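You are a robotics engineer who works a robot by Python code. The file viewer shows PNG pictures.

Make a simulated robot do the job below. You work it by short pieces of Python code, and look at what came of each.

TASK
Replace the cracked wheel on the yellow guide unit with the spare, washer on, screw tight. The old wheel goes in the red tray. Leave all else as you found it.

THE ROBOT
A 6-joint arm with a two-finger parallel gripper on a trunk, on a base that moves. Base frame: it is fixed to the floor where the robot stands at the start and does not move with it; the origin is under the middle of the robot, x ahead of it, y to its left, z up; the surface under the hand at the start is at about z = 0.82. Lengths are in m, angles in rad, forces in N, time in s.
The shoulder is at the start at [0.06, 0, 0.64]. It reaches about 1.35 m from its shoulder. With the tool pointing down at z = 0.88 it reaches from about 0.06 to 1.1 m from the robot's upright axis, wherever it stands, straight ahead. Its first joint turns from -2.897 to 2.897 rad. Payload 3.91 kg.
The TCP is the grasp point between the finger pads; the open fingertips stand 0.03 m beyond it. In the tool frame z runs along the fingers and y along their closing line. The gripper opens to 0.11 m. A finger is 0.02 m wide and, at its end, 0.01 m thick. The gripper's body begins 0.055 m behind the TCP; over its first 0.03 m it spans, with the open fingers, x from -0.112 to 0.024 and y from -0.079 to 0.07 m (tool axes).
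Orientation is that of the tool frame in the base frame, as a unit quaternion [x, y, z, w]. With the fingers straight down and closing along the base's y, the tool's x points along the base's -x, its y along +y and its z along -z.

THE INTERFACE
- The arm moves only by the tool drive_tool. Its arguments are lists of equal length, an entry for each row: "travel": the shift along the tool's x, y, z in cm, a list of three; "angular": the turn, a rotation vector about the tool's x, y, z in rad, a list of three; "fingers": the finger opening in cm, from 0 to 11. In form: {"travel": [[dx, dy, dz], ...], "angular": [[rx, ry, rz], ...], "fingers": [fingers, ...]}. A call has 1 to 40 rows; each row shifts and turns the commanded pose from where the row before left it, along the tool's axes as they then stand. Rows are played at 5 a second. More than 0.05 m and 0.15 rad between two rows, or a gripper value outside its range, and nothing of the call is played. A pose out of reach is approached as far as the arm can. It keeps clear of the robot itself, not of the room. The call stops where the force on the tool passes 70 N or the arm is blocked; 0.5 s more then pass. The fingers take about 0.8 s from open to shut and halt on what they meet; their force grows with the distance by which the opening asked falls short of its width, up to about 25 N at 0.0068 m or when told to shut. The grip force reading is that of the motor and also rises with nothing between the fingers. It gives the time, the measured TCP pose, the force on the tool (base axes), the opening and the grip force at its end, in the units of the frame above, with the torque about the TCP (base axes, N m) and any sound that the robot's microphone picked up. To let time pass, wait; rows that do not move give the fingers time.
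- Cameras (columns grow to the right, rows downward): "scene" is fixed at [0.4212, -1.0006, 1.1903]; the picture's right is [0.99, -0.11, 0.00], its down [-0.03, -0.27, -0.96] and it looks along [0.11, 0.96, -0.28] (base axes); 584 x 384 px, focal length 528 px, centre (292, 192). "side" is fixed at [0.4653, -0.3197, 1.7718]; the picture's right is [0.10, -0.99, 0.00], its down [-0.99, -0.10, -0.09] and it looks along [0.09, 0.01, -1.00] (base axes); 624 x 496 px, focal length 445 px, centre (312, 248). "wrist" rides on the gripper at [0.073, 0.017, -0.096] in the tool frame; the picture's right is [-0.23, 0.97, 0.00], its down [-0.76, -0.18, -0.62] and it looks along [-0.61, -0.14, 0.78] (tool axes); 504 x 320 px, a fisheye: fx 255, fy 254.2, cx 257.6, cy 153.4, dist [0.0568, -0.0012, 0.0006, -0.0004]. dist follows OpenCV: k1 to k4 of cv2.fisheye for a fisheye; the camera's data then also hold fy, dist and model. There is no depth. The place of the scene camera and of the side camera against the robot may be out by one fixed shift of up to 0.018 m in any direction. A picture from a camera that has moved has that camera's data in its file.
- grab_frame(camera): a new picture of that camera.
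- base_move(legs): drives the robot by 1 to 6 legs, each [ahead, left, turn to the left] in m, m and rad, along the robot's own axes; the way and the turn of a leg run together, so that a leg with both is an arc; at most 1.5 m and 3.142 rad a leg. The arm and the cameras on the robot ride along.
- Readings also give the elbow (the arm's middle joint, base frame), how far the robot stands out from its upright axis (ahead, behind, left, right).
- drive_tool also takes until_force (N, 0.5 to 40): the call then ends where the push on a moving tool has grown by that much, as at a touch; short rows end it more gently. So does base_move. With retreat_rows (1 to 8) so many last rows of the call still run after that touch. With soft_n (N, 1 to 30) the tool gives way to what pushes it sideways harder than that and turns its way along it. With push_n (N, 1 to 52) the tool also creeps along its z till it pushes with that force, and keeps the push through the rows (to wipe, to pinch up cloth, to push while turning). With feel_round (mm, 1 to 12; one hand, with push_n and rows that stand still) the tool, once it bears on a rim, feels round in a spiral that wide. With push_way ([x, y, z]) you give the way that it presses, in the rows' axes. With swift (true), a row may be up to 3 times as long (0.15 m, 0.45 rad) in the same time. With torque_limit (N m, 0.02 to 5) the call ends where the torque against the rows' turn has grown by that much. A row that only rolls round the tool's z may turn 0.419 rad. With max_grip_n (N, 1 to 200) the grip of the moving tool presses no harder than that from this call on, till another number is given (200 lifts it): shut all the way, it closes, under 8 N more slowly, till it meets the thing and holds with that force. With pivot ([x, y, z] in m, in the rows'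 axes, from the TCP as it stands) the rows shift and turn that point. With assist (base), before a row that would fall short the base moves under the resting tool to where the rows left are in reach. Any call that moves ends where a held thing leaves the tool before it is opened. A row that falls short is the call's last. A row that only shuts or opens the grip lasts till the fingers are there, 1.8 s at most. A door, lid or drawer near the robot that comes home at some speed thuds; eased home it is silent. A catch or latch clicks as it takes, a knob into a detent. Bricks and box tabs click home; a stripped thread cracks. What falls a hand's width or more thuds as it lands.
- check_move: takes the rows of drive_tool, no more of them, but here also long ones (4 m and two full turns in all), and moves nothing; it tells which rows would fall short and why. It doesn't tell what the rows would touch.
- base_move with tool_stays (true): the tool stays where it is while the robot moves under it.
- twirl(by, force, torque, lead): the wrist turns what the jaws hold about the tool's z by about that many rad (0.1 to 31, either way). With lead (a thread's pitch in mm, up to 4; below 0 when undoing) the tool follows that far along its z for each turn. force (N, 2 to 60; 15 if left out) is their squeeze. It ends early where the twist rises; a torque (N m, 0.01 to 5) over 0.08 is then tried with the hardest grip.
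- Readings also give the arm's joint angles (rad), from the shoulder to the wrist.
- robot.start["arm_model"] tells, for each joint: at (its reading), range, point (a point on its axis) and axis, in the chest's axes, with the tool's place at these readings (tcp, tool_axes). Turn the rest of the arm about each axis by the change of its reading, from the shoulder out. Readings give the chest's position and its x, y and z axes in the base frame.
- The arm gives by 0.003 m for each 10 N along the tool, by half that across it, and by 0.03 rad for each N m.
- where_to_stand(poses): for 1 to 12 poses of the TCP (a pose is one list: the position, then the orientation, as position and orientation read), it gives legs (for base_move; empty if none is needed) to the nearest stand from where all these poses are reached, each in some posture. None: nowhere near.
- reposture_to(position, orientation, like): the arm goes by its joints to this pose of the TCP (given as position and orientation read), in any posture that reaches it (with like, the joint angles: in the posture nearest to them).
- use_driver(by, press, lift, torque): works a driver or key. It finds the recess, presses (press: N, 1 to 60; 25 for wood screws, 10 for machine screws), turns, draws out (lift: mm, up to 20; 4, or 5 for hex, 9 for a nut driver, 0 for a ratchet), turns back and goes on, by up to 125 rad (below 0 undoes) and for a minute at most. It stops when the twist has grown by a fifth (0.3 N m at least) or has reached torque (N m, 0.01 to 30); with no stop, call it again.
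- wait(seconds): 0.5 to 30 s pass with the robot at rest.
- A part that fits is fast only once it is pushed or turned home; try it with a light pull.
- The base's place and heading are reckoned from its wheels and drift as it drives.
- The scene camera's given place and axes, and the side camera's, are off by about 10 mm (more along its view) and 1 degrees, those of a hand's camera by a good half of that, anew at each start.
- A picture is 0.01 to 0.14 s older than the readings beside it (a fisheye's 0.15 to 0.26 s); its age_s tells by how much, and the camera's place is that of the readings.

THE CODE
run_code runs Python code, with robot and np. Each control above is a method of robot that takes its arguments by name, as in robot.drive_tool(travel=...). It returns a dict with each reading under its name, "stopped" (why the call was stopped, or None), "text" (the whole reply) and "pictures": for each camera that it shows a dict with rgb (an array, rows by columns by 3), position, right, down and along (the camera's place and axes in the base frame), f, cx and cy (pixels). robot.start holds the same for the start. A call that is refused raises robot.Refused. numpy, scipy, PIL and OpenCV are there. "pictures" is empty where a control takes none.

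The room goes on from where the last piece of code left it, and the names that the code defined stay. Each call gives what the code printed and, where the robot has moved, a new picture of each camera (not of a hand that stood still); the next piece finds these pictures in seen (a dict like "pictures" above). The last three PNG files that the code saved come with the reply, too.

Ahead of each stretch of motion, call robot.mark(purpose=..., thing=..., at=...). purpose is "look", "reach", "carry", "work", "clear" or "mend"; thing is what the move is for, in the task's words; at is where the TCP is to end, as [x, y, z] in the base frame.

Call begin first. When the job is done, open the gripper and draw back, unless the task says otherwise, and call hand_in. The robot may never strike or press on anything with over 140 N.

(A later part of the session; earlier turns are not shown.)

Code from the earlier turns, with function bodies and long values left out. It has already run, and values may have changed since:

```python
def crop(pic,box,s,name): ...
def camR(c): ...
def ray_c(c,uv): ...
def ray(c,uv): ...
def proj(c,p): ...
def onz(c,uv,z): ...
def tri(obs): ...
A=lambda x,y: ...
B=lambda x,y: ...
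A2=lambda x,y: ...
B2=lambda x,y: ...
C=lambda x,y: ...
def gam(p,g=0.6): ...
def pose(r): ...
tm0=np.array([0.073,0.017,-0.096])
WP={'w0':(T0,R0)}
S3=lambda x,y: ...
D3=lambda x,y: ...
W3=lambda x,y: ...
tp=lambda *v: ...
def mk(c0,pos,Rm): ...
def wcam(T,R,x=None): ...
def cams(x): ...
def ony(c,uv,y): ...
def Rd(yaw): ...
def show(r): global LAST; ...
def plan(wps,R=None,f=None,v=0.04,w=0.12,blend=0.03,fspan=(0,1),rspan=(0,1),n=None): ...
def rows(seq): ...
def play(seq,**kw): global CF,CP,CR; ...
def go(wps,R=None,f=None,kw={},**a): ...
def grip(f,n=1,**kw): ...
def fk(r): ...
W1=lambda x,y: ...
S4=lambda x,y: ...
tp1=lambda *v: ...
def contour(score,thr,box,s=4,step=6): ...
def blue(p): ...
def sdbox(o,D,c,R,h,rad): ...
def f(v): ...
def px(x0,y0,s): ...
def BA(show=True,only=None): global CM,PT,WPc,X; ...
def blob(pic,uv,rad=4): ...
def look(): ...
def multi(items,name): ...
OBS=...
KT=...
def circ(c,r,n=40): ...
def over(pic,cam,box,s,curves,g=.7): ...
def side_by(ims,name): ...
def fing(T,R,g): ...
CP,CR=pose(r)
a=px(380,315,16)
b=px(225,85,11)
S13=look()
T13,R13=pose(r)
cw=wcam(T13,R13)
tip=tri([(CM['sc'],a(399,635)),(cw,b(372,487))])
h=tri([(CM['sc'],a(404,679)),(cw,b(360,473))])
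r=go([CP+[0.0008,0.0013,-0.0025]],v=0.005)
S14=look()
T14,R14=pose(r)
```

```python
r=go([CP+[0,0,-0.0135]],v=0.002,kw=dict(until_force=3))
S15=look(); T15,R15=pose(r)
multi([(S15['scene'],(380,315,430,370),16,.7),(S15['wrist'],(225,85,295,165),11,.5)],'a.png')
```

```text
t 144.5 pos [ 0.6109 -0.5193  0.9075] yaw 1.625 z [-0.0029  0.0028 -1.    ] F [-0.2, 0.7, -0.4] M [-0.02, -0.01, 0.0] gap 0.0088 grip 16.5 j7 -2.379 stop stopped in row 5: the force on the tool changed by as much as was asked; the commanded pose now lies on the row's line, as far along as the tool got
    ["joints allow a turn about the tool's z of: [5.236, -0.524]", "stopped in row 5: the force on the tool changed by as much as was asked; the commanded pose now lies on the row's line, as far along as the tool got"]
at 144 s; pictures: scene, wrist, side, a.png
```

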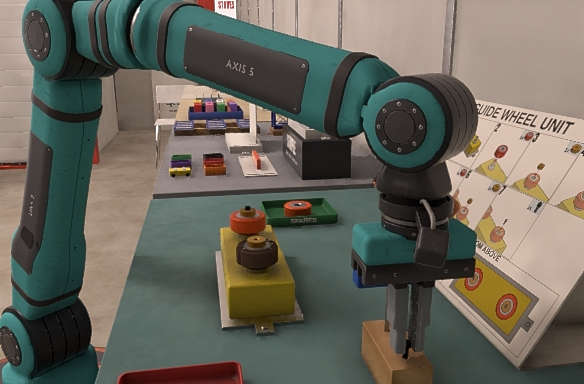

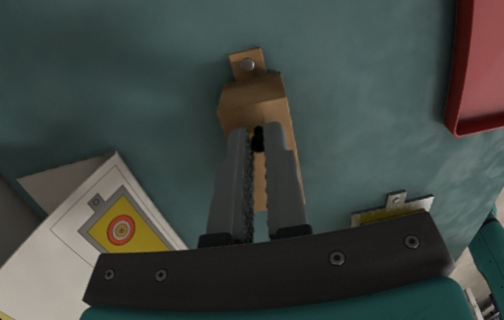

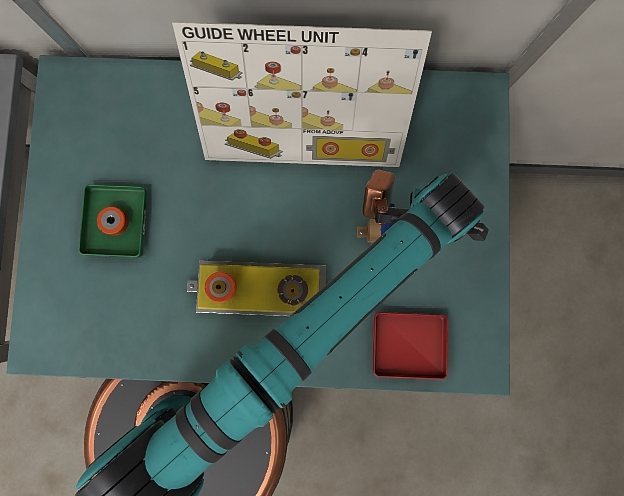

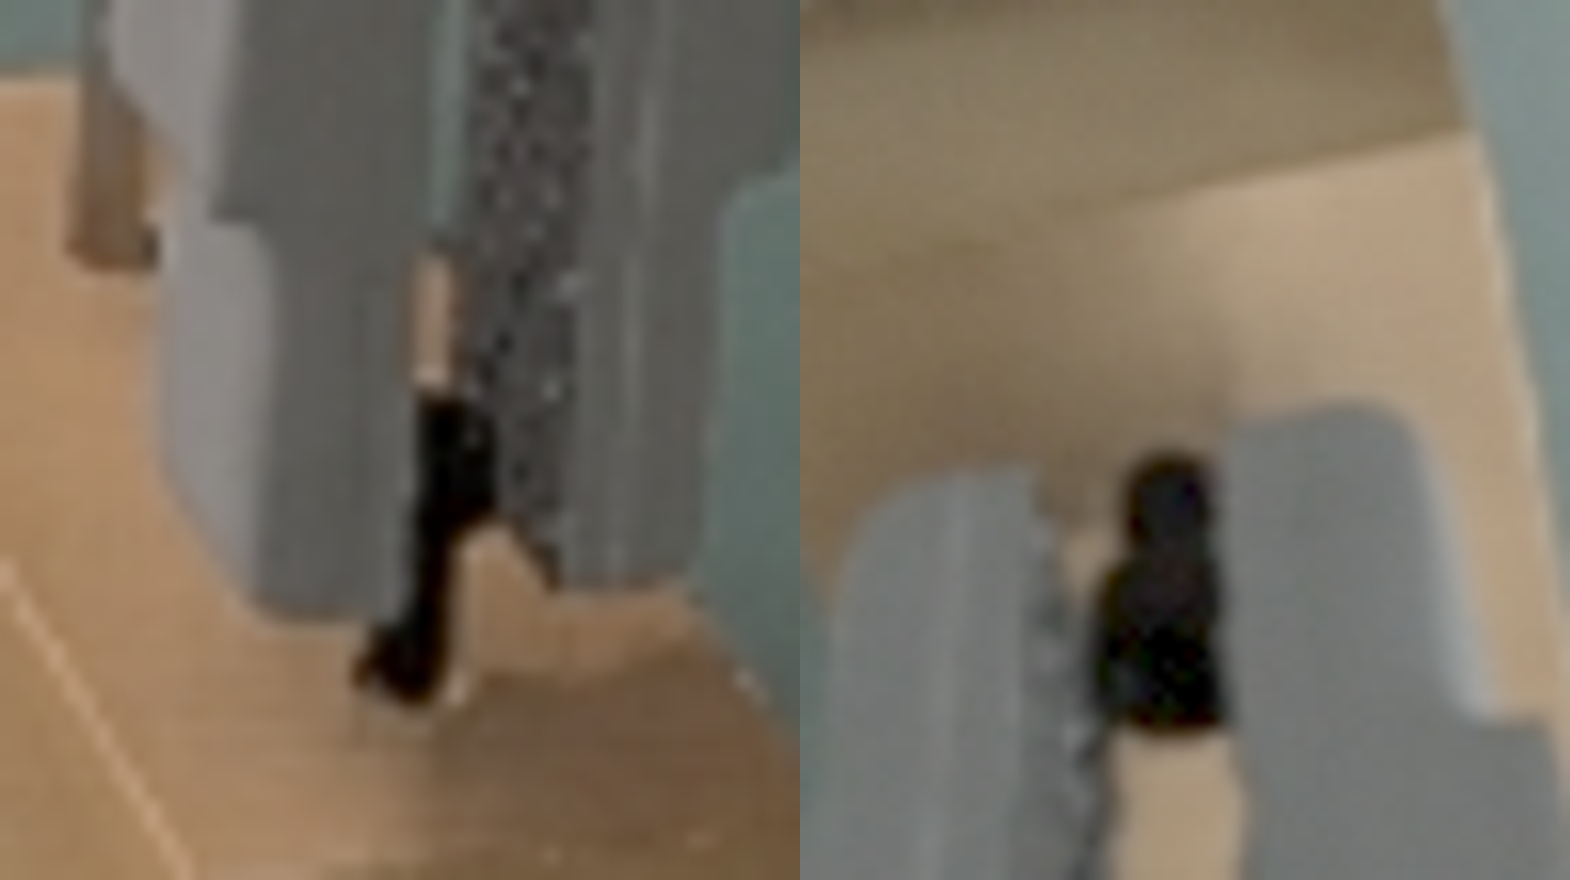

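```python
p=CP+[0.0001,0.0010,0.0002]
seq=[(p,CR,0.0),(p,CR,0.0)]+[(p+[0,0,-d],CR,0.0) for d in np.linspace(0.001,0.0122,9)]
r=play(seq,until_force=3)
S16=look(); T16,R16=pose(r)
multi([(S16['scene'],(380,315,430,370),16,.7),(S16['wrist'],(225,85,295,165),11,.5)],'a.png')
```

```text
t 147.0 pos [ 0.61   -0.5186  0.8942] yaw 1.625 z [-0.0029  0.0028 -1.    ] F [0.1, -0.2, -0.5] M [-0.01, -0.02, -0.04] gap 0.0088 grip 16.4 j7 -2.377 stop None
    ["joints allow a turn about the tool's z of: [5.236, -0.524]"]
at 147 s; pictures: scene, wrist, side, a.png
```

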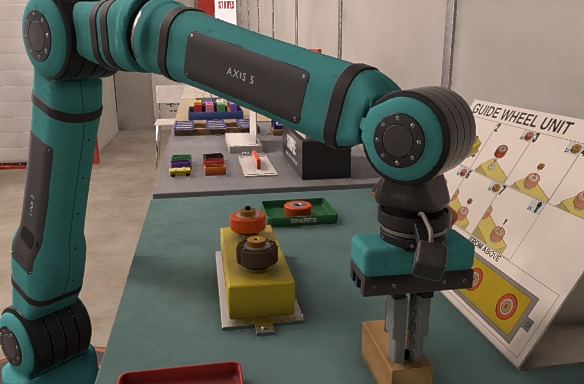

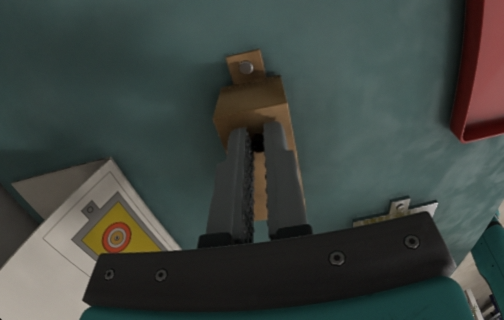

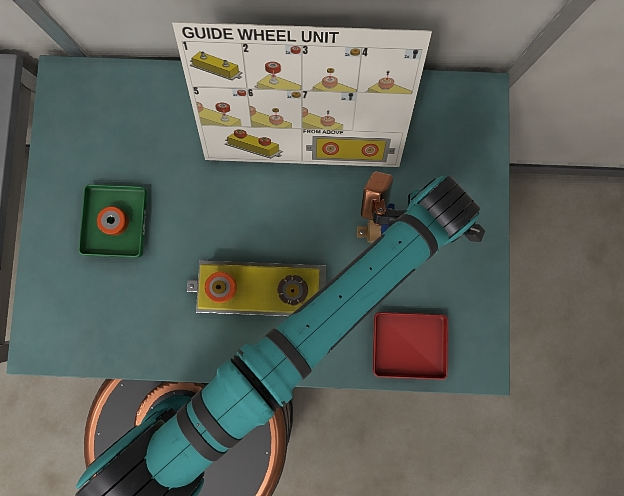

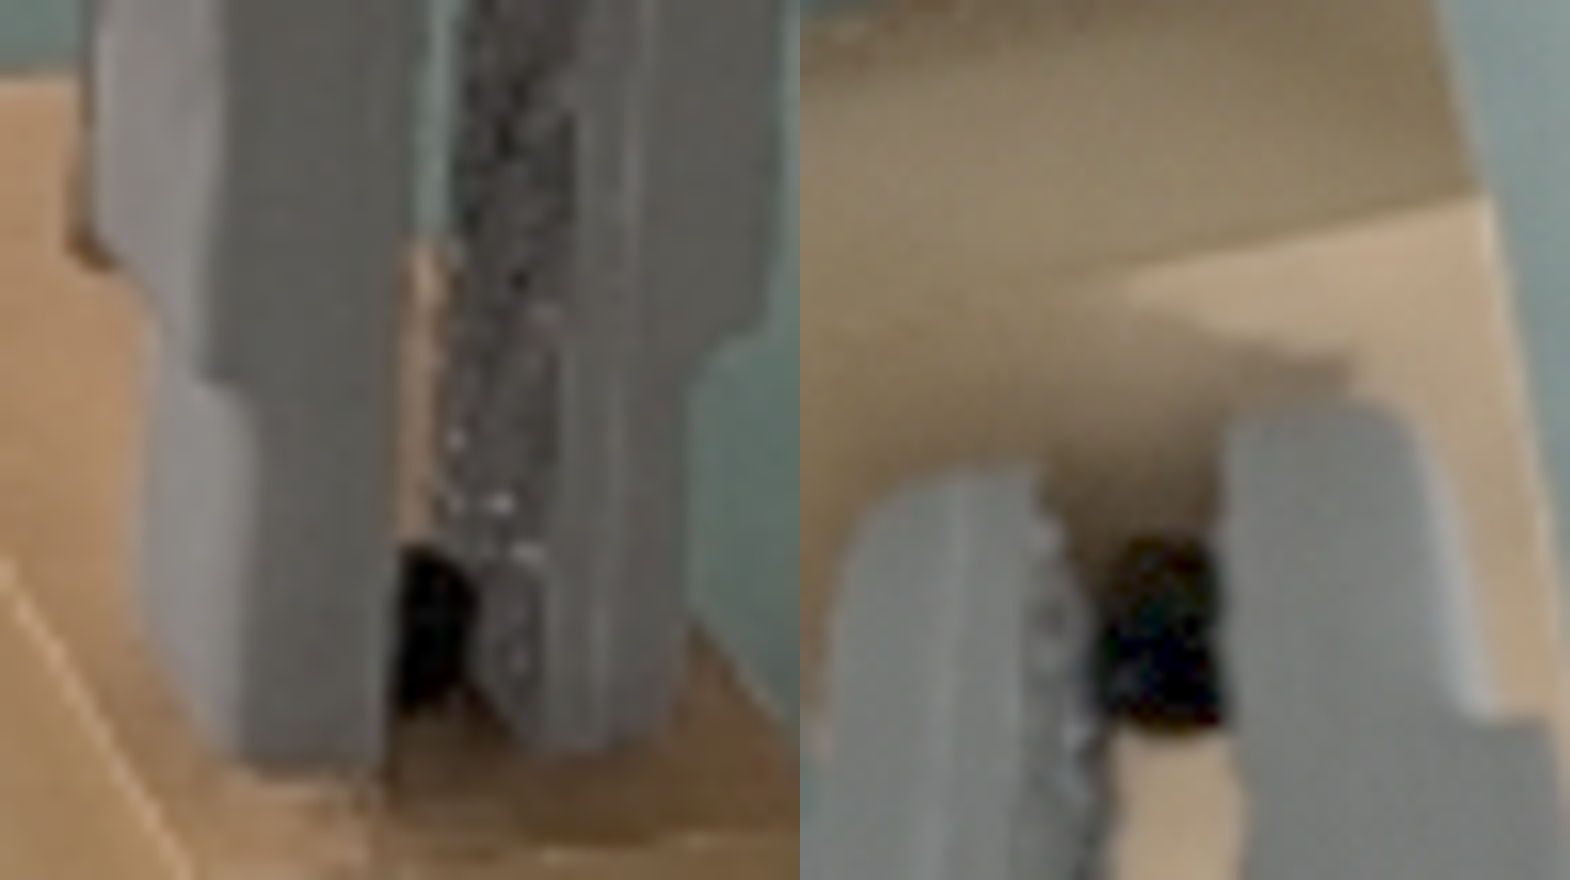

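```python
PARKCMD=(CP.copy(),CR.copy()); print(CP)
robot.mark(purpose='clear',thing='screw',at=[0.611,-0.518,1.0])
r=grip(2.0)
robot.mark(purpose='reach',thing='washer',at=[0.469,-0.294,0.945])
r=go([[CP[0],CP[1],1.005],[0.469,-0.2955,0.995],[0.469,-0.2955,0.960]],Rd(1.62),f=3.8,fspan=(0.3,0.7),blend=0.03,v=0.035)
S17=look(); T17,R17=pose(r)
print(CP,fk(r)[0], S17['wrist']['position']-R17@tm0)
multi([(S17['scene'],(235,205,280,260),16,.7),(S17['wrist'],(200,85,305,175),9,.7)],'a.png')
```

```text
[ 0.611  -0.5183  0.8955]
t 147.6 pos [ 0.61   -0.5184  0.8945] yaw 1.625 z [-0.0029  0.0028 -1.    ] F [0.5, -0.3, -0.5] M [0.01, -0.01, 0.01] gap 0.0198 grip 0.1 j7 -2.377 stop None
    ['mean force: [0.4, -0.32, 0.22]', "joints allow a turn about the tool's z of: [5.236, -0.524]"]
t 150.9 pos [ 0.4688 -0.2965  0.9597] yaw 1.623 z [-0.0057 -0.0001 -1.    ] F [0.2, 0.8, -0.5] M [0.01, 0.01, 0.02] gap 0.0367 grip 0.1 j7 -2.244 stop None
    ["joints allow a turn about the tool's z of: [5.236, -0.698]"]
[ 0.469  -0.2955  0.96  ] [ 0.4663 -0.2942  0.9612] [ 0.4704 -0.295   0.9597]
at 151 s; pictures: scene, wrist, side, a.png
```

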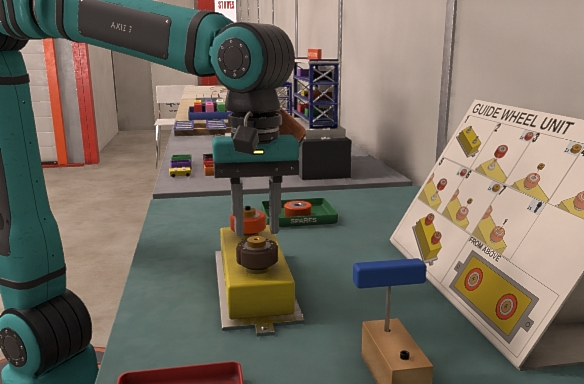

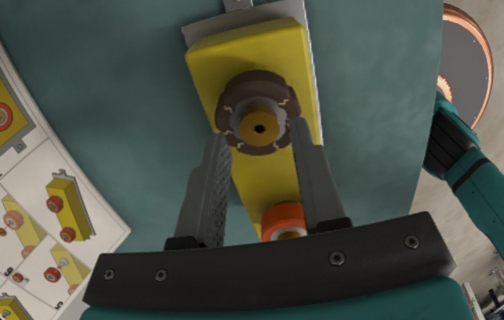

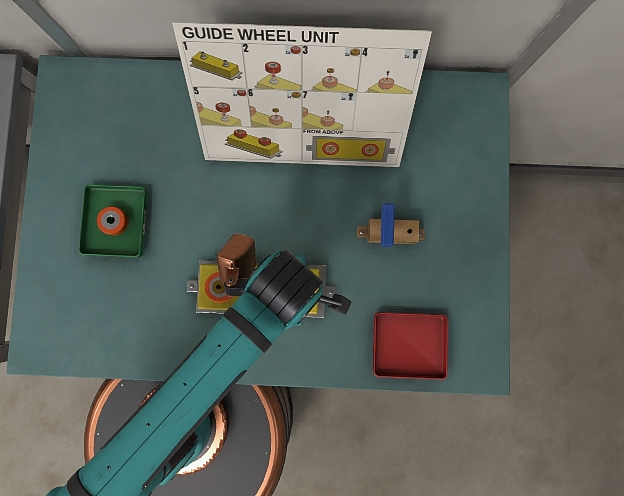

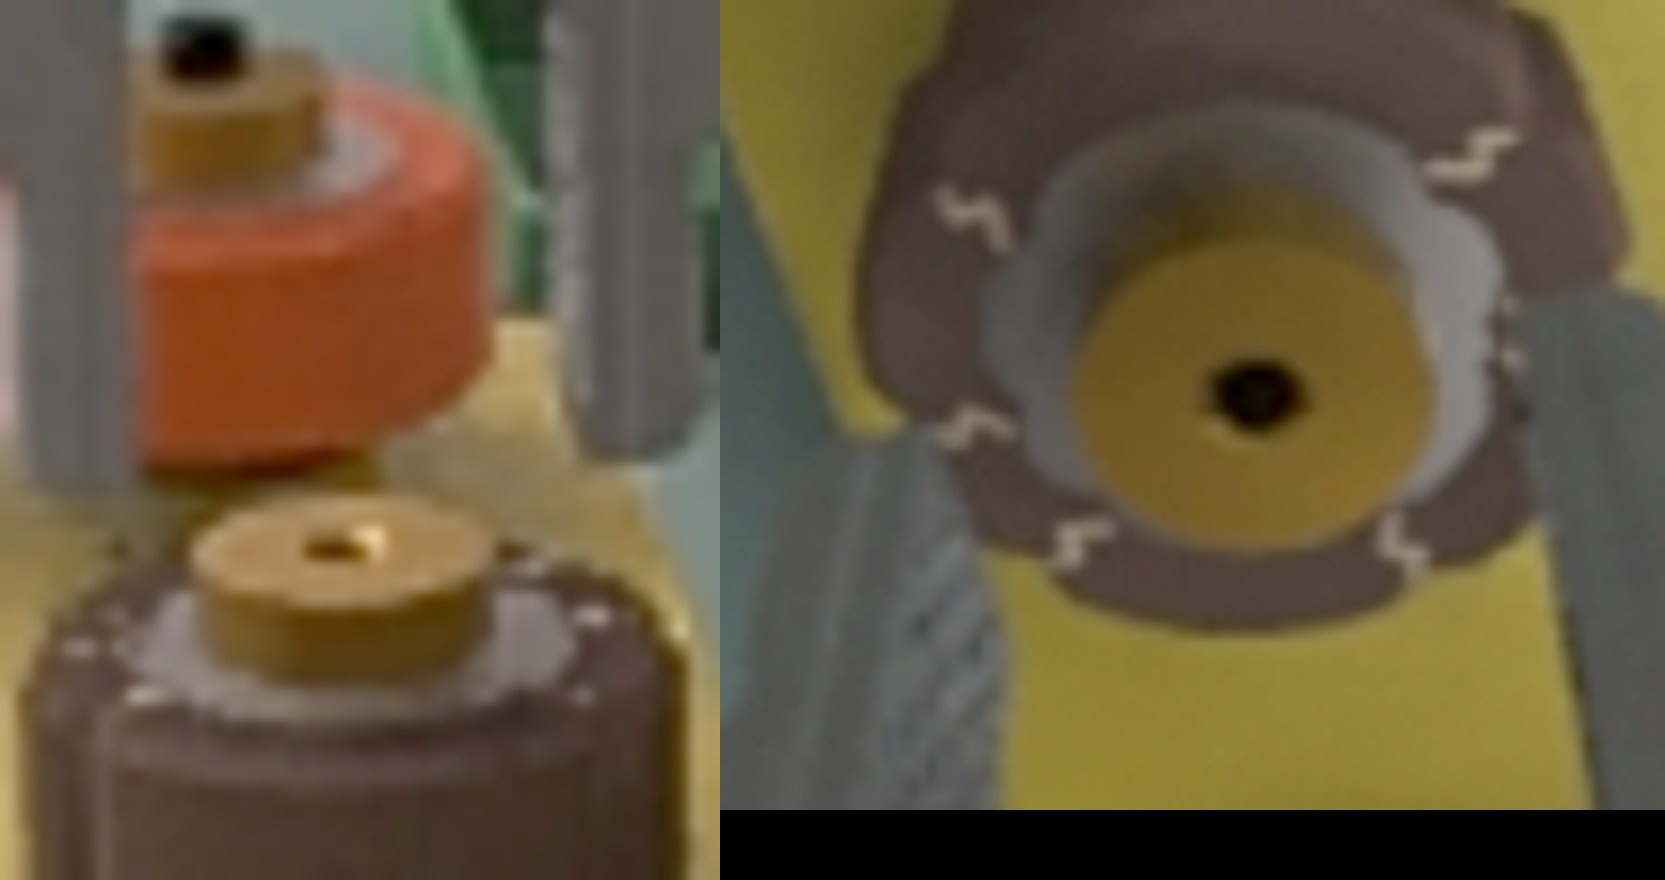

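```python
a=px(235,205,16); b=px(200,85,9); WP['w17']=(T17,R17)
OBS+=[('w17','washer2',b(534,395),.4),('sc','washer2',a(344,547),.4)]
u=blob(S16['side'],(292,289.5),2); print(u); OBS.append(('sd','washer2',u,.4))
KT+=[('sc','w17',np.array([.01,.0184,.03]),a(141,492),1),('sc','w17',np.array([.01,-.0184,.03]),a(583,464),.7)]
BA(only=['hole','screw_old','washer','washer2','spare','keyhole'])
T,R=WPc['w17']; print(R.T@(PT['washer2']-T),T)
ct=wcam(np.zeros(3),np.eye(3))
for z in(.040,.041,.042): print(z,onz(ct,b(534,395),z))
print('touch ref',[onz(ct,b(527,468),z) for z in (.03,.031,.032)])
```

```text
[292.1666 290.1347]
[[ 0.0176  0.0132 -0.0132  0.0107  0.0013 -0.0038]
 [ 0.0073 -0.0085 -0.0063 -0.0045 -0.0029 -0.003 ]
 [ 0.011   0.0016  0.003  -0.0029  0.0035 -0.0003]
 [-0.001  -0.0009 -0.0007  0.0006  0.0011 -0.0003]
 [-0.     -0.0006 -0.0008 -0.0002  0.0001 -0.0001]
 [-0.0003  0.0001  0.0007 -0.0003  0.      0.0003]
 [-0.0009  0.0004  0.0008 -0.0007 -0.0005  0.0001]
 [ 0.0019 -0.     -0.0003  0.0003 -0.0003 -0.0003]
 [ 0.0006  0.0011  0.0003  0.0002 -0.0001  0.    ]]
hole [ 0.612  -0.5173  0.8634] [0.9 0.8 1.2] [('sc', [-0.1, 0.1]), ('sd', [-0.0, 0.0]), ('w0', [0.3, 0.2]), ('w1', [0.1, -0.3]), ('w2', [-0.0, 0.2]), ('sc', [-0.0, 0.1]), ('sd', [-0.1, 0.0]), ('w5', [-0.0, 0.0])]
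keyhole [ 0.6089 -0.4624  0.8636] [0.8 0.8 1.1] [('sc', [-0.3, 0.2]), ('w0', [0.4, -0.4]), ('sc', [-0.0, 0.0]), ('sd', [-0.1, 0.0]), ('w5', [-0.1, 0.2])]
screw_old [ 0.4695 -0.2947  0.9246] [0.6 0.6 0.8] [('sc', [0.1, 0.1]), ('sd', [0.2, 0.1]), ('w0', [-0.2, -0.4]), ('w5', [0.1, 0.1]), ('sc', [0.1, -0.0])]
spare [0.5768 0.0987 0.8485] [1.8 2.2 2.9] [('sc', [-0.2, 0.1]), ('w0', [-0.1, 0.2]), ('sd', [-0.1, 0.0])]
washer [ 0.4694 -0.2946  0.9186] [0.7 0.6 0.9] [('w9', [0.1, 0.4]), ('sc', [-0.0, 0.2]), ('w5', [-0.1, -0.5]), ('sd', [0.1, 0.2])]
washer2 [ 0.4687 -0.2957  0.9194] [0.6 0.9 1. ] [('w17', [0.0, 0.2]), ('sc', [-0.0, 0.2]), ('sd', [0.4, -0.0])]
[0.0002 0.0004 0.0406] [ 0.4694 -0.2954  0.96  ]
0.04 [0.0007 0.0005 0.04  ]
0.041 [0.0001 0.0004 0.041 ]
0.042 [-0.0006  0.0002  0.042 ]
touch ref [array([0.0016, 0.0002, 0.03  ]), array([0.0009, 0.    , 0.031 ]), array([ 0.0002, -0.0001,  0.032 ])]
at 151 s; pictures: none, as the robot has not moved
```

```python
r=go([CP+CR@np.array([0.0001,0.0004,0.0155])],v=0.007)
WASHCMD=(CP.copy(),CR.copy())
r=grip(0.0,max_grip_n=15)
S18=look(); T18,R18=pose(r)
if 0.021<r['finger_gap']<0.028:
    robot.mark(purpose='carry',thing='washer',at=[0.466,-0.224,0.907])
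    r=go([CP+[0,0,0.018],[0.466,-0.224,0.962],[0.466,-0.224,0.914]],blend=0.015,v=0.02)
S19=look()
multi([(S18['wrist'],(200,85,305,175),7,.7),(S19['wrist'],(200,85,305,175),7,.7)],'a.png')
multi([(S19['scene'],(225,205,290,280),11,.7),(S19['side'],(270,268,315,313),16,.7)],'b.png')
```

```text
t 152.6 pos [ 0.468  -0.2948  0.9447] yaw 1.623 z [-0.0057 -0.0001 -1.    ] F [-0.2, -0.1, 0.1] M [0.04, 0.01, 0.01] gap 0.0367 grip 0.1 j7 -2.246 stop None
    ["joints allow a turn about the tool's z of: [5.236, -0.698]"]
t 153.5 pos [ 0.4676 -0.295   0.9446] yaw 1.620 z [-0.0014 -0.0014 -1.    ] F [-0.6, -0.2, 1.2] M [-0.01, 0.02, 0.04] gap 0.0252 grip 14.0 j7 -2.248 stop None
    ['mean force: [-0.2, 0.05, 0.31]', "joints allow a turn about the tool's z of: [5.236, -0.698]"]
t 155.8 pos [ 0.4659 -0.2215  0.9139] yaw 1.620 z [-0.0014 -0.0014 -1.    ] F [0.5, 0.0, -0.7] M [0.0, 0.01, -0.01] gap 0.0252 grip 14.2 j7 -2.122 stop None
    ["joints allow a turn about the tool's z of: [5.061, -0.873]"]
at 156 s; pictures: scene, wrist, side, a.png, b.png
```

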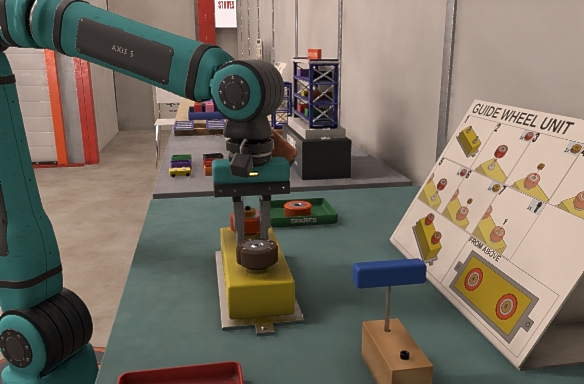

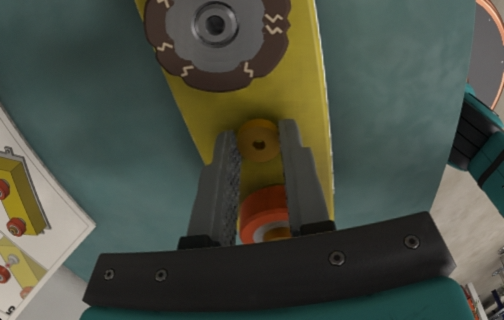

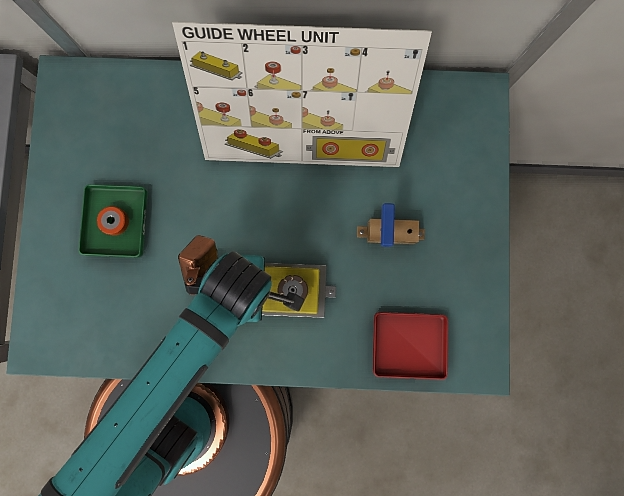

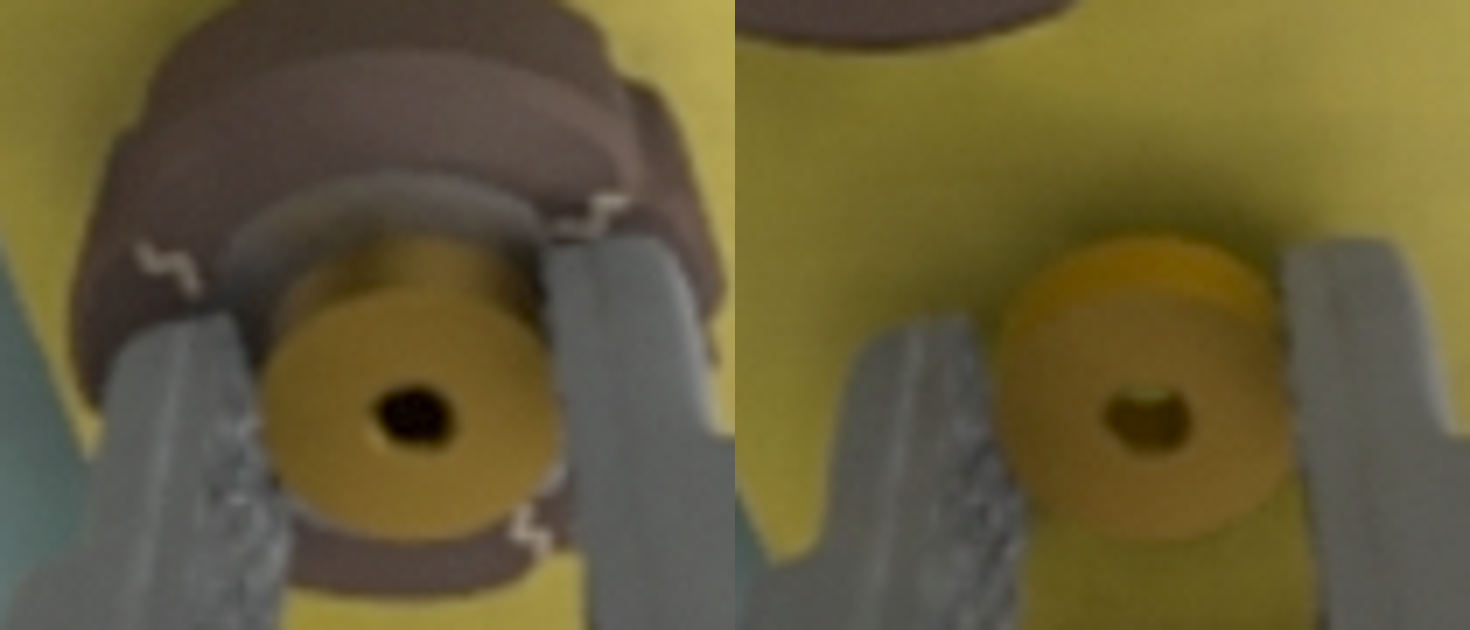

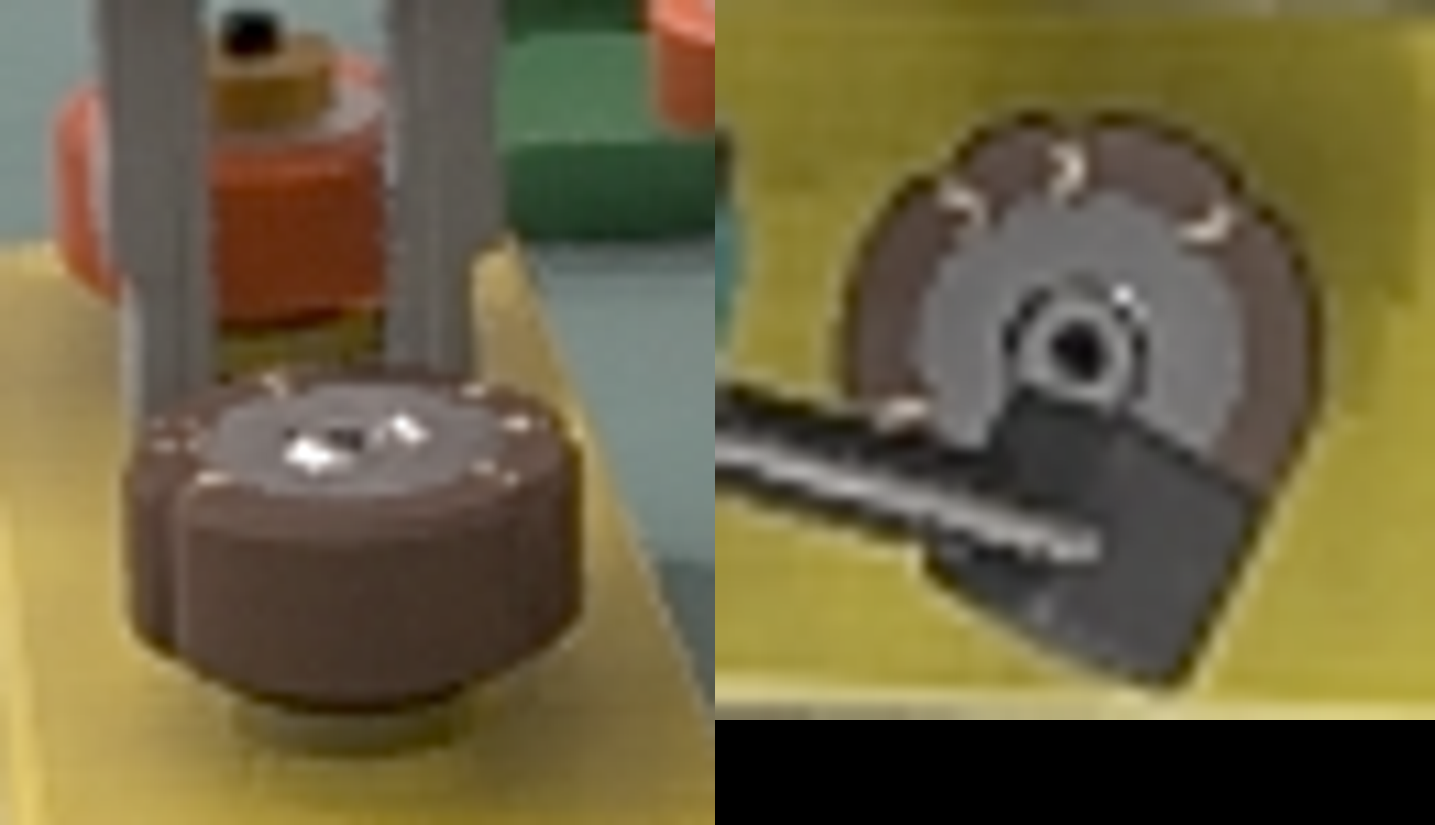

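```python
T19,R19=pose(r)
def touch(dz,F=3,v=0.002):
    global CP,CR
    p,Rr=CP.copy(),CR.copy()
    r=go([CP+[0,0,-dz]],v=v,kw=dict(until_force=F))
    if r['stopped']: CP=np.array([p[0],p[1],CP[2]]); CR=Rr
    return r
r=touch(0.011)
```

```text
t 157.7 pos [ 0.4654 -0.2239  0.9079] yaw 1.622 z [ 0. -0. -1.] F [0.8, -0.9, 0.7] M [0.05, -0.03, -0.04] gap 0.0252 grip 14.7 j7 -2.124 stop stopped in row 7: the force on the tool changed by as much as was asked; the commanded pose now lies on the row's line, as far along as the tool got
    ["joints allow a turn about the tool's z of: [5.061, -0.873]", "stopped in row 7: the force on the tool changed by as much as was asked; the commanded pose now lies on the row's line, as far along as the tool got"]
at 158 s; pictures: scene, wrist, side
```

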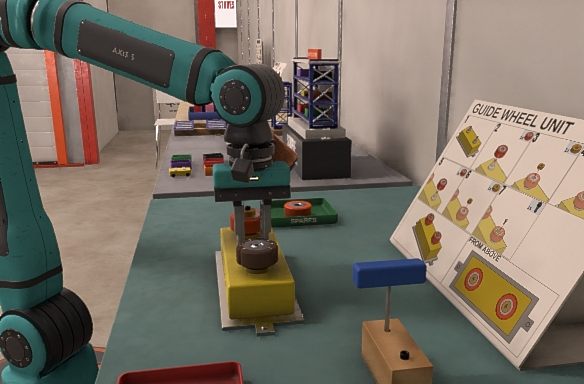

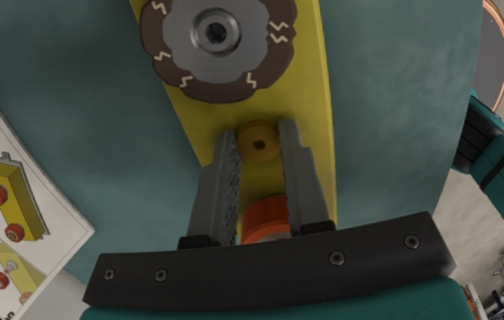

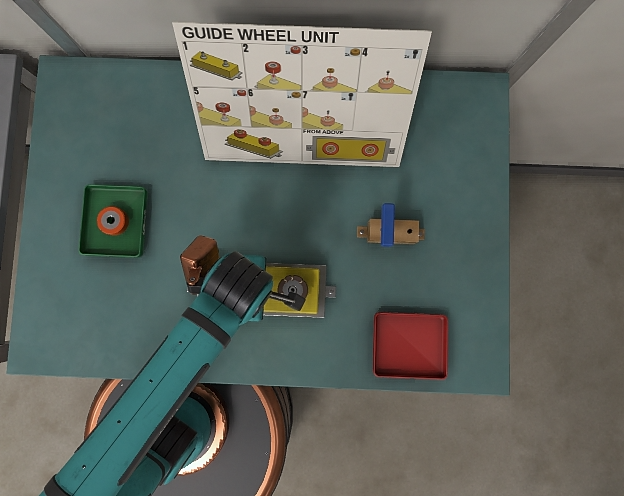

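```python
WPARK=(CP.copy(),CR.copy())
robot.mark(purpose='clear',thing='washer',at=[0.466,-0.224,0.922])
r=grip(5.0)
robot.mark(purpose='reach',thing='cracked wheel',at=[0.469,-0.295,0.922])
r=go([[0.466,-0.224,0.93],[0.469,-0.26,0.93],[0.469,-0.2948,0.922]],f=8.5,fspan=(0,0.12),blend=0.015,v=0.02)
S20=look(); T20,R20=pose(r)
print(CP,fk(r)[0], S20['wrist']['position']-R20@tm0)
multi([(S20['scene'],(215,215,300,285),9,.7),(S20['wrist'],(180,85,340,225),6,.7)],'a.png')
```

```text
t 158.2 pos [ 0.4662 -0.2227  0.9079] yaw 1.622 z [ 0. -0. -1.] F [-0.8, -0.2, -0.6] M [0.01, 0.0, 0.02] gap 0.0502 grip 0.1 j7 -2.124 stop None
    ['mean force: [0.12, 0.35, 0.09]', "joints allow a turn about the tool's z of: [5.061, -0.873]"]
t 160.1 pos [ 0.47   -0.2944  0.9206] yaw 1.622 z [-0.0029  0.0028 -1.    ] F [-0.1, 0.5, -0.3] M [-0.03, -0.02, 0.01] gap 0.0853 grip 0.1 j7 -2.246 stop None
    ["joints allow a turn about the tool's z of: [5.236, -0.698]"]
[ 0.469  -0.2948  0.922 ] [ 0.4673 -0.2937  0.9229] [ 0.47   -0.2946  0.9209]
at 160 s; pictures: scene, wrist, side, a.png
```

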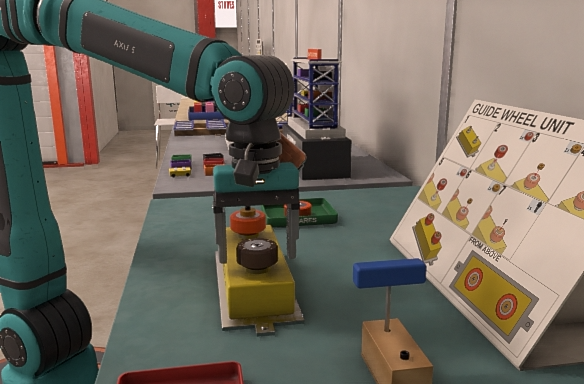

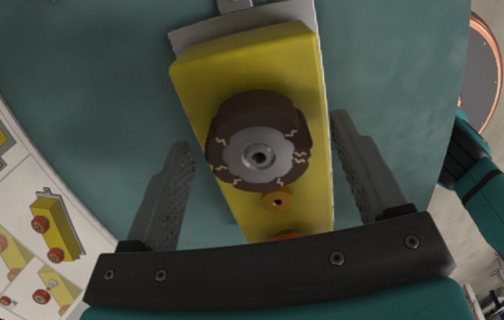

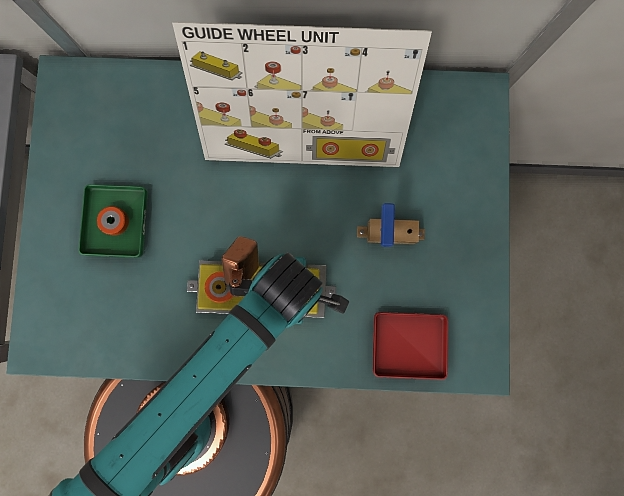

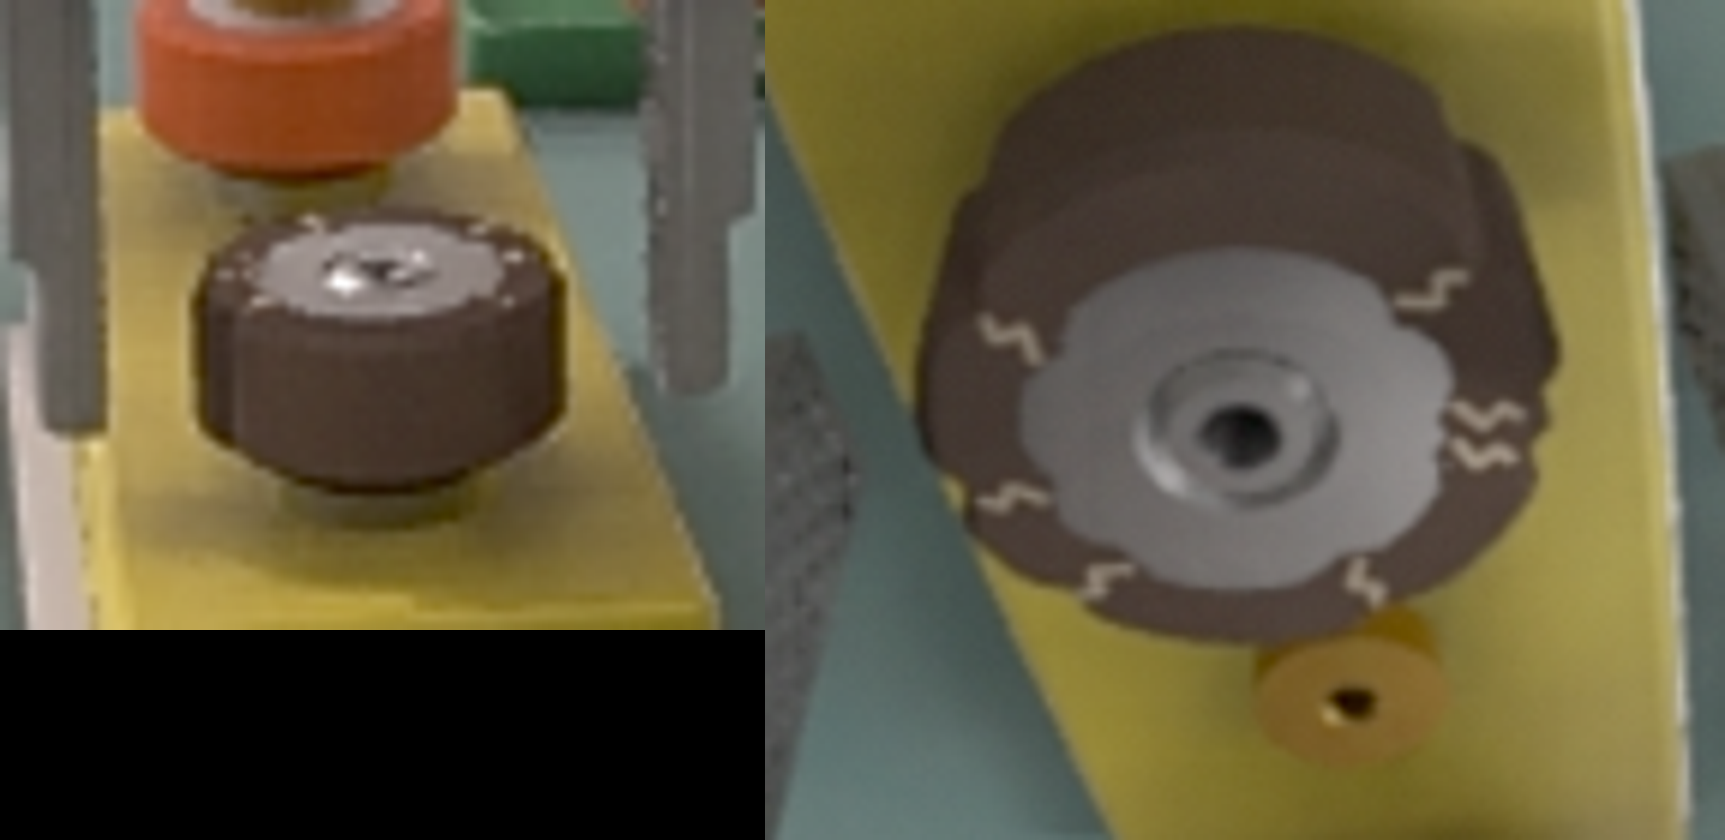

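```python
b6=px(180,85,6); ct=wcam(np.zeros(3),np.eye(3))
for z in(.008,.009,.010): print(z,onz(ct,b6(475,437),z))
AXUV=b6(475,437)
o=onz(ct,AXUV,.009)
if np.hypot(*o[:2])<0.002:
    WHCMD=(CP.copy(),CR.copy())
    r=grip(0.0,max_grip_n=200)
    S21=look(); T21,R21=pose(r)
    robot.mark(purpose='carry',thing='cracked wheel',at=[0.379,-0.545,0.86])
    r=go([CP+[0,0,0.036]],v=0.005,kw=dict(until_force=15))
    S22=look(); T22,R22=pose(r)
    multi([(S22['scene'],(215,200,300,285),9,.7),(S22['wrist'],(180,65,340,205),6,.7)],'a.png')
```

```text
0.008 [0.0036 0.0009 0.008 ]
0.009 [0.0028 0.0007 0.009 ]
0.01 [0.002  0.0005 0.01  ]
at 160 s; pictures: none, as the robot has not moved
```

```python
a=px(215,215,9); WP['w20']=(T20,R20); WP['w19']=(T19,R19)
u19=blob(S19['wrist'],(215,24),9); print(u19)
OBS+=[('w20','axle',AXUV,.4),('sc','axle',a(377,269),.4),('sd','axle',px(270,268,16)(1075-715,349),.3),('w19','axle',u19,.7)]
KT+=[('sc','w20',np.array([.01,.0426,.03]),a(108,436),.6),('sc','w20',np.array([.01,-.0426,.03]),a(667,396),.6)]
BA(only=['hole','screw_old','washer','washer2','spare','axle'])
T,R=WPc['w20']; print(R.T@(PT['axle']-T),T)
```

```text
[215.7967  24.6502]
[[ 0.0188  0.0146 -0.0139  0.0111  0.0025 -0.0026]
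 [ 0.0075 -0.0091 -0.0066 -0.004  -0.0024 -0.0025]
 [ 0.011   0.0016  0.0028 -0.0029  0.0041 -0.0008]
 [-0.0011 -0.0011 -0.0008  0.0005  0.001  -0.0002]
 [-0.0001 -0.0005 -0.0009 -0.0002  0.0001 -0.0001]
 [-0.0003  0.0002  0.0007 -0.0003  0.0001  0.0003]
 [-0.0008  0.0003  0.0008 -0.0007 -0.0004  0.    ]
 [ 0.0019 -0.0001 -0.0002  0.0003 -0.0003 -0.0003]
 [ 0.0005  0.001   0.0004  0.0002 -0.0001  0.    ]
 [-0.0001  0.0015  0.0001  0.0001 -0.0001  0.    ]
 [ 0.0003 -0.0012 -0.0001  0.     -0.      0.0001]]
axle [ 0.4695 -0.2944  0.9103] [0.5 0.7 1. ] [('w20', [0.1, 0.2]), ('sc', [0.2, 0.4]), ('sd', [0.0, 0.2]), ('w19', [-0.1, -0.2])]
hole [ 0.6117 -0.5171  0.8637] [0.8 0.8 1.1] [('sc', [-0.1, 0.1]), ('sd', [-0.0, 0.1]), ('w0', [0.2, 0.2]), ('w1', [0.1, -0.3]), ('w2', [-0.0, 0.2]), ('sc', [-0.0, 0.0]), ('sd', [-0.1, 0.0]), ('w5', [-0.0, 0.0])]
screw_old [ 0.4694 -0.2948  0.9248] [0.5 0.6 0.8] [('sc', [0.0, 0.1]), ('sd', [0.2, 0.1]), ('w0', [-0.1, -0.4]), ('w5', [0.0, 0.1]), ('sc', [0.0, -0.0])]
spare [0.5763 0.0985 0.8488] [1.6 2.1 2.8] [('sc', [-0.1, 0.1]), ('w0', [-0.1, 0.1]), ('sd', [-0.1, 0.0])]
washer [ 0.4694 -0.2946  0.9188] [0.6 0.5 0.8] [('w9', [0.1, 0.4]), ('sc', [-0.1, 0.2]), ('w5', [-0.1, -0.5]), ('sd', [0.1, 0.1])]
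washer2 [ 0.4687 -0.2958  0.9197] [0.5 0.9 0.9] [('w17', [0.0, 0.2]), ('sc', [-0.1, 0.2]), ('sd', [0.4, -0.1])]
[0.0014 0.0004 0.0104] [ 0.4699 -0.2929  0.9207]
at 160 s; pictures: none, as the robot has not moved
```

```python
p=CP+CR@np.array([0.0014,0.0004,0])
r=play([(p,CR,7.0),(p,CR,0.0)],max_grip_n=200)
WHCMD=(CP.copy(),CR.copy())
S21=look(); T21,R21=pose(r)
if 0.052<r['finger_gap']<0.063:
    robot.mark(purpose='carry',thing='cracked wheel',at=[0.379,-0.545,0.86])
    r=go([CP+[0,0,0.036]],v=0.005,kw=dict(until_force=15))
    S22=look(); T22,R22=pose(r)
    multi([(S22['scene'],(215,200,300,285),9,.7),(S22['wrist'],(180,65,340,205),6,.7)],'a.png')
```

```text
t 161.2 pos [ 0.4704 -0.2957  0.9224] yaw 1.619 z [ 0.0041  0.0043 -1.    ] F [-0.4, 2.4, 0.1] M [0.06, 0.02, 0.0] gap 0.0584 grip 25.1 j7 -2.253 stop None
    ["joints allow a turn about the tool's z of: [5.236, -0.698]"]
t 163.7 pos [ 0.4697 -0.2951  0.9567] yaw 1.619 z [ 0.0028  0.0029 -1.    ] F [-0.2, -0.1, -0.9] M [0.03, 0.01, -0.04] gap 0.0584 grip 25.0 j7 -2.251 stop None
    ["joints allow a turn about the tool's z of: [5.236, -0.698]"]
at 164 s; pictures: scene, wrist, side, a.png
```

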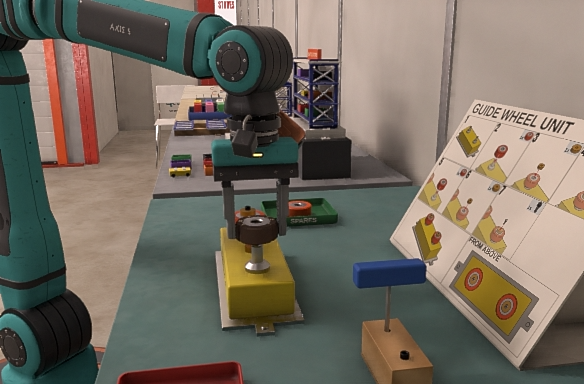

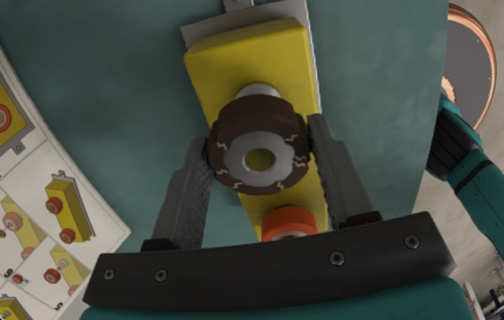

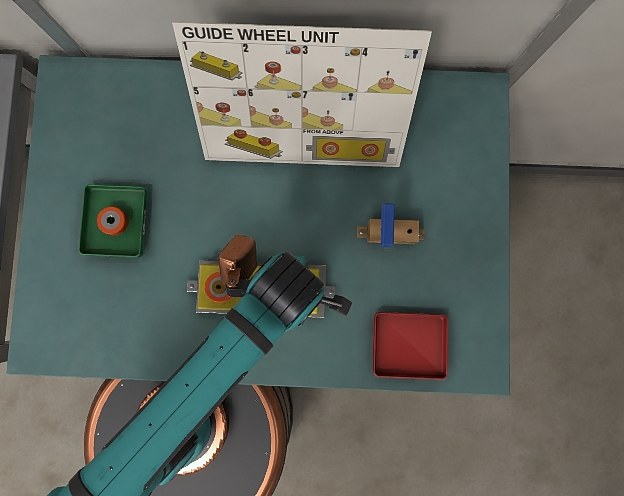

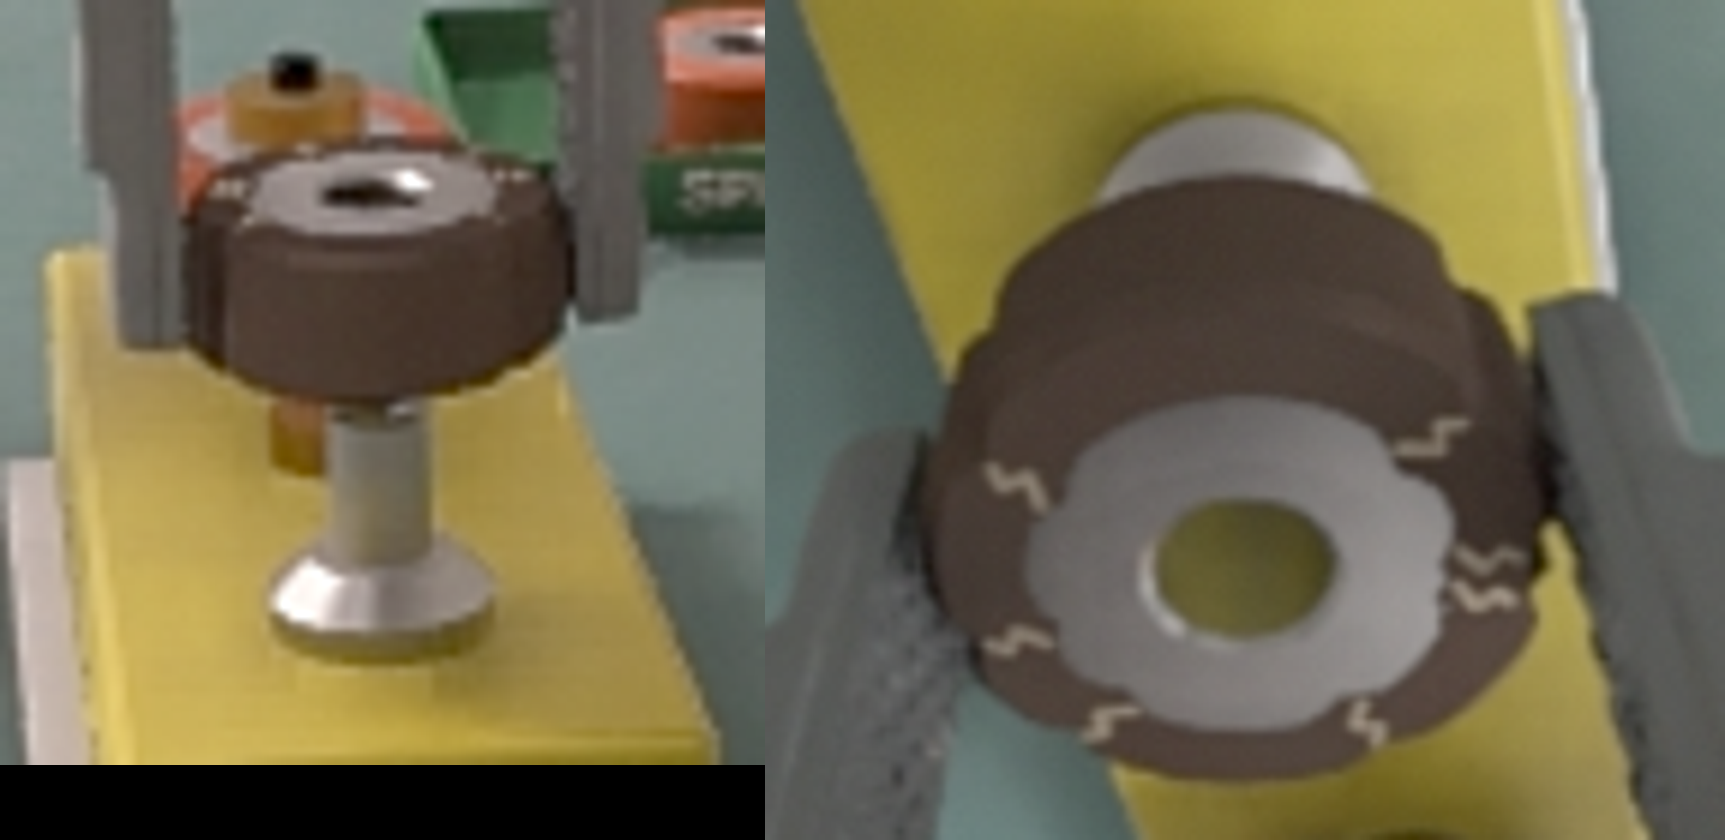

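```python
q=np.array([onz(CM['sd'],uv,0.84) for uv in [(375,312),(448,315),(447,379),(373,376)]]); tc=q.mean(0); print(tc)
r=go([[0.46,-0.32,0.965],[tc[0],tc[1],0.945],[tc[0],tc[1],0.868]],blend=0.05,v=0.035)
r=touch(0.016,F=4,v=0.003)
```

```text
[ 0.3798 -0.5448  0.84  ]
t 166.5 pos [ 0.38   -0.5442  0.8689] yaw 1.622 z [-0.0057 -0.0001 -1.    ] F [0.1, 0.5, -1.3] M [-0.02, -0.03, 0.0] gap 0.0584 grip 25.2 j7 -2.658 stop None
    ["joints allow a turn about the tool's z of: [5.585, -0.349]"]
t 168.5 pos [ 0.3794 -0.544   0.8574] yaw 1.622 z [-0.0042 -0.0015 -1.    ] F [-0.1, -0.2, -0.5] M [0.02, 0.0, -0.03] gap 0.0584 grip 24.9 j7 -2.66 stop stopped in row 7: the force on the tool changed by as much as was asked; the commanded pose now lies on the row's line, as far along as the tool got
    ["joints allow a turn about the tool's z of: [5.585, -0.349]", "stopped in row 7: the force on the tool changed by as much as was asked; the commanded pose now lies on the row's line, as far along as the tool got"]
at 168 s; pictures: scene, wrist, side
```

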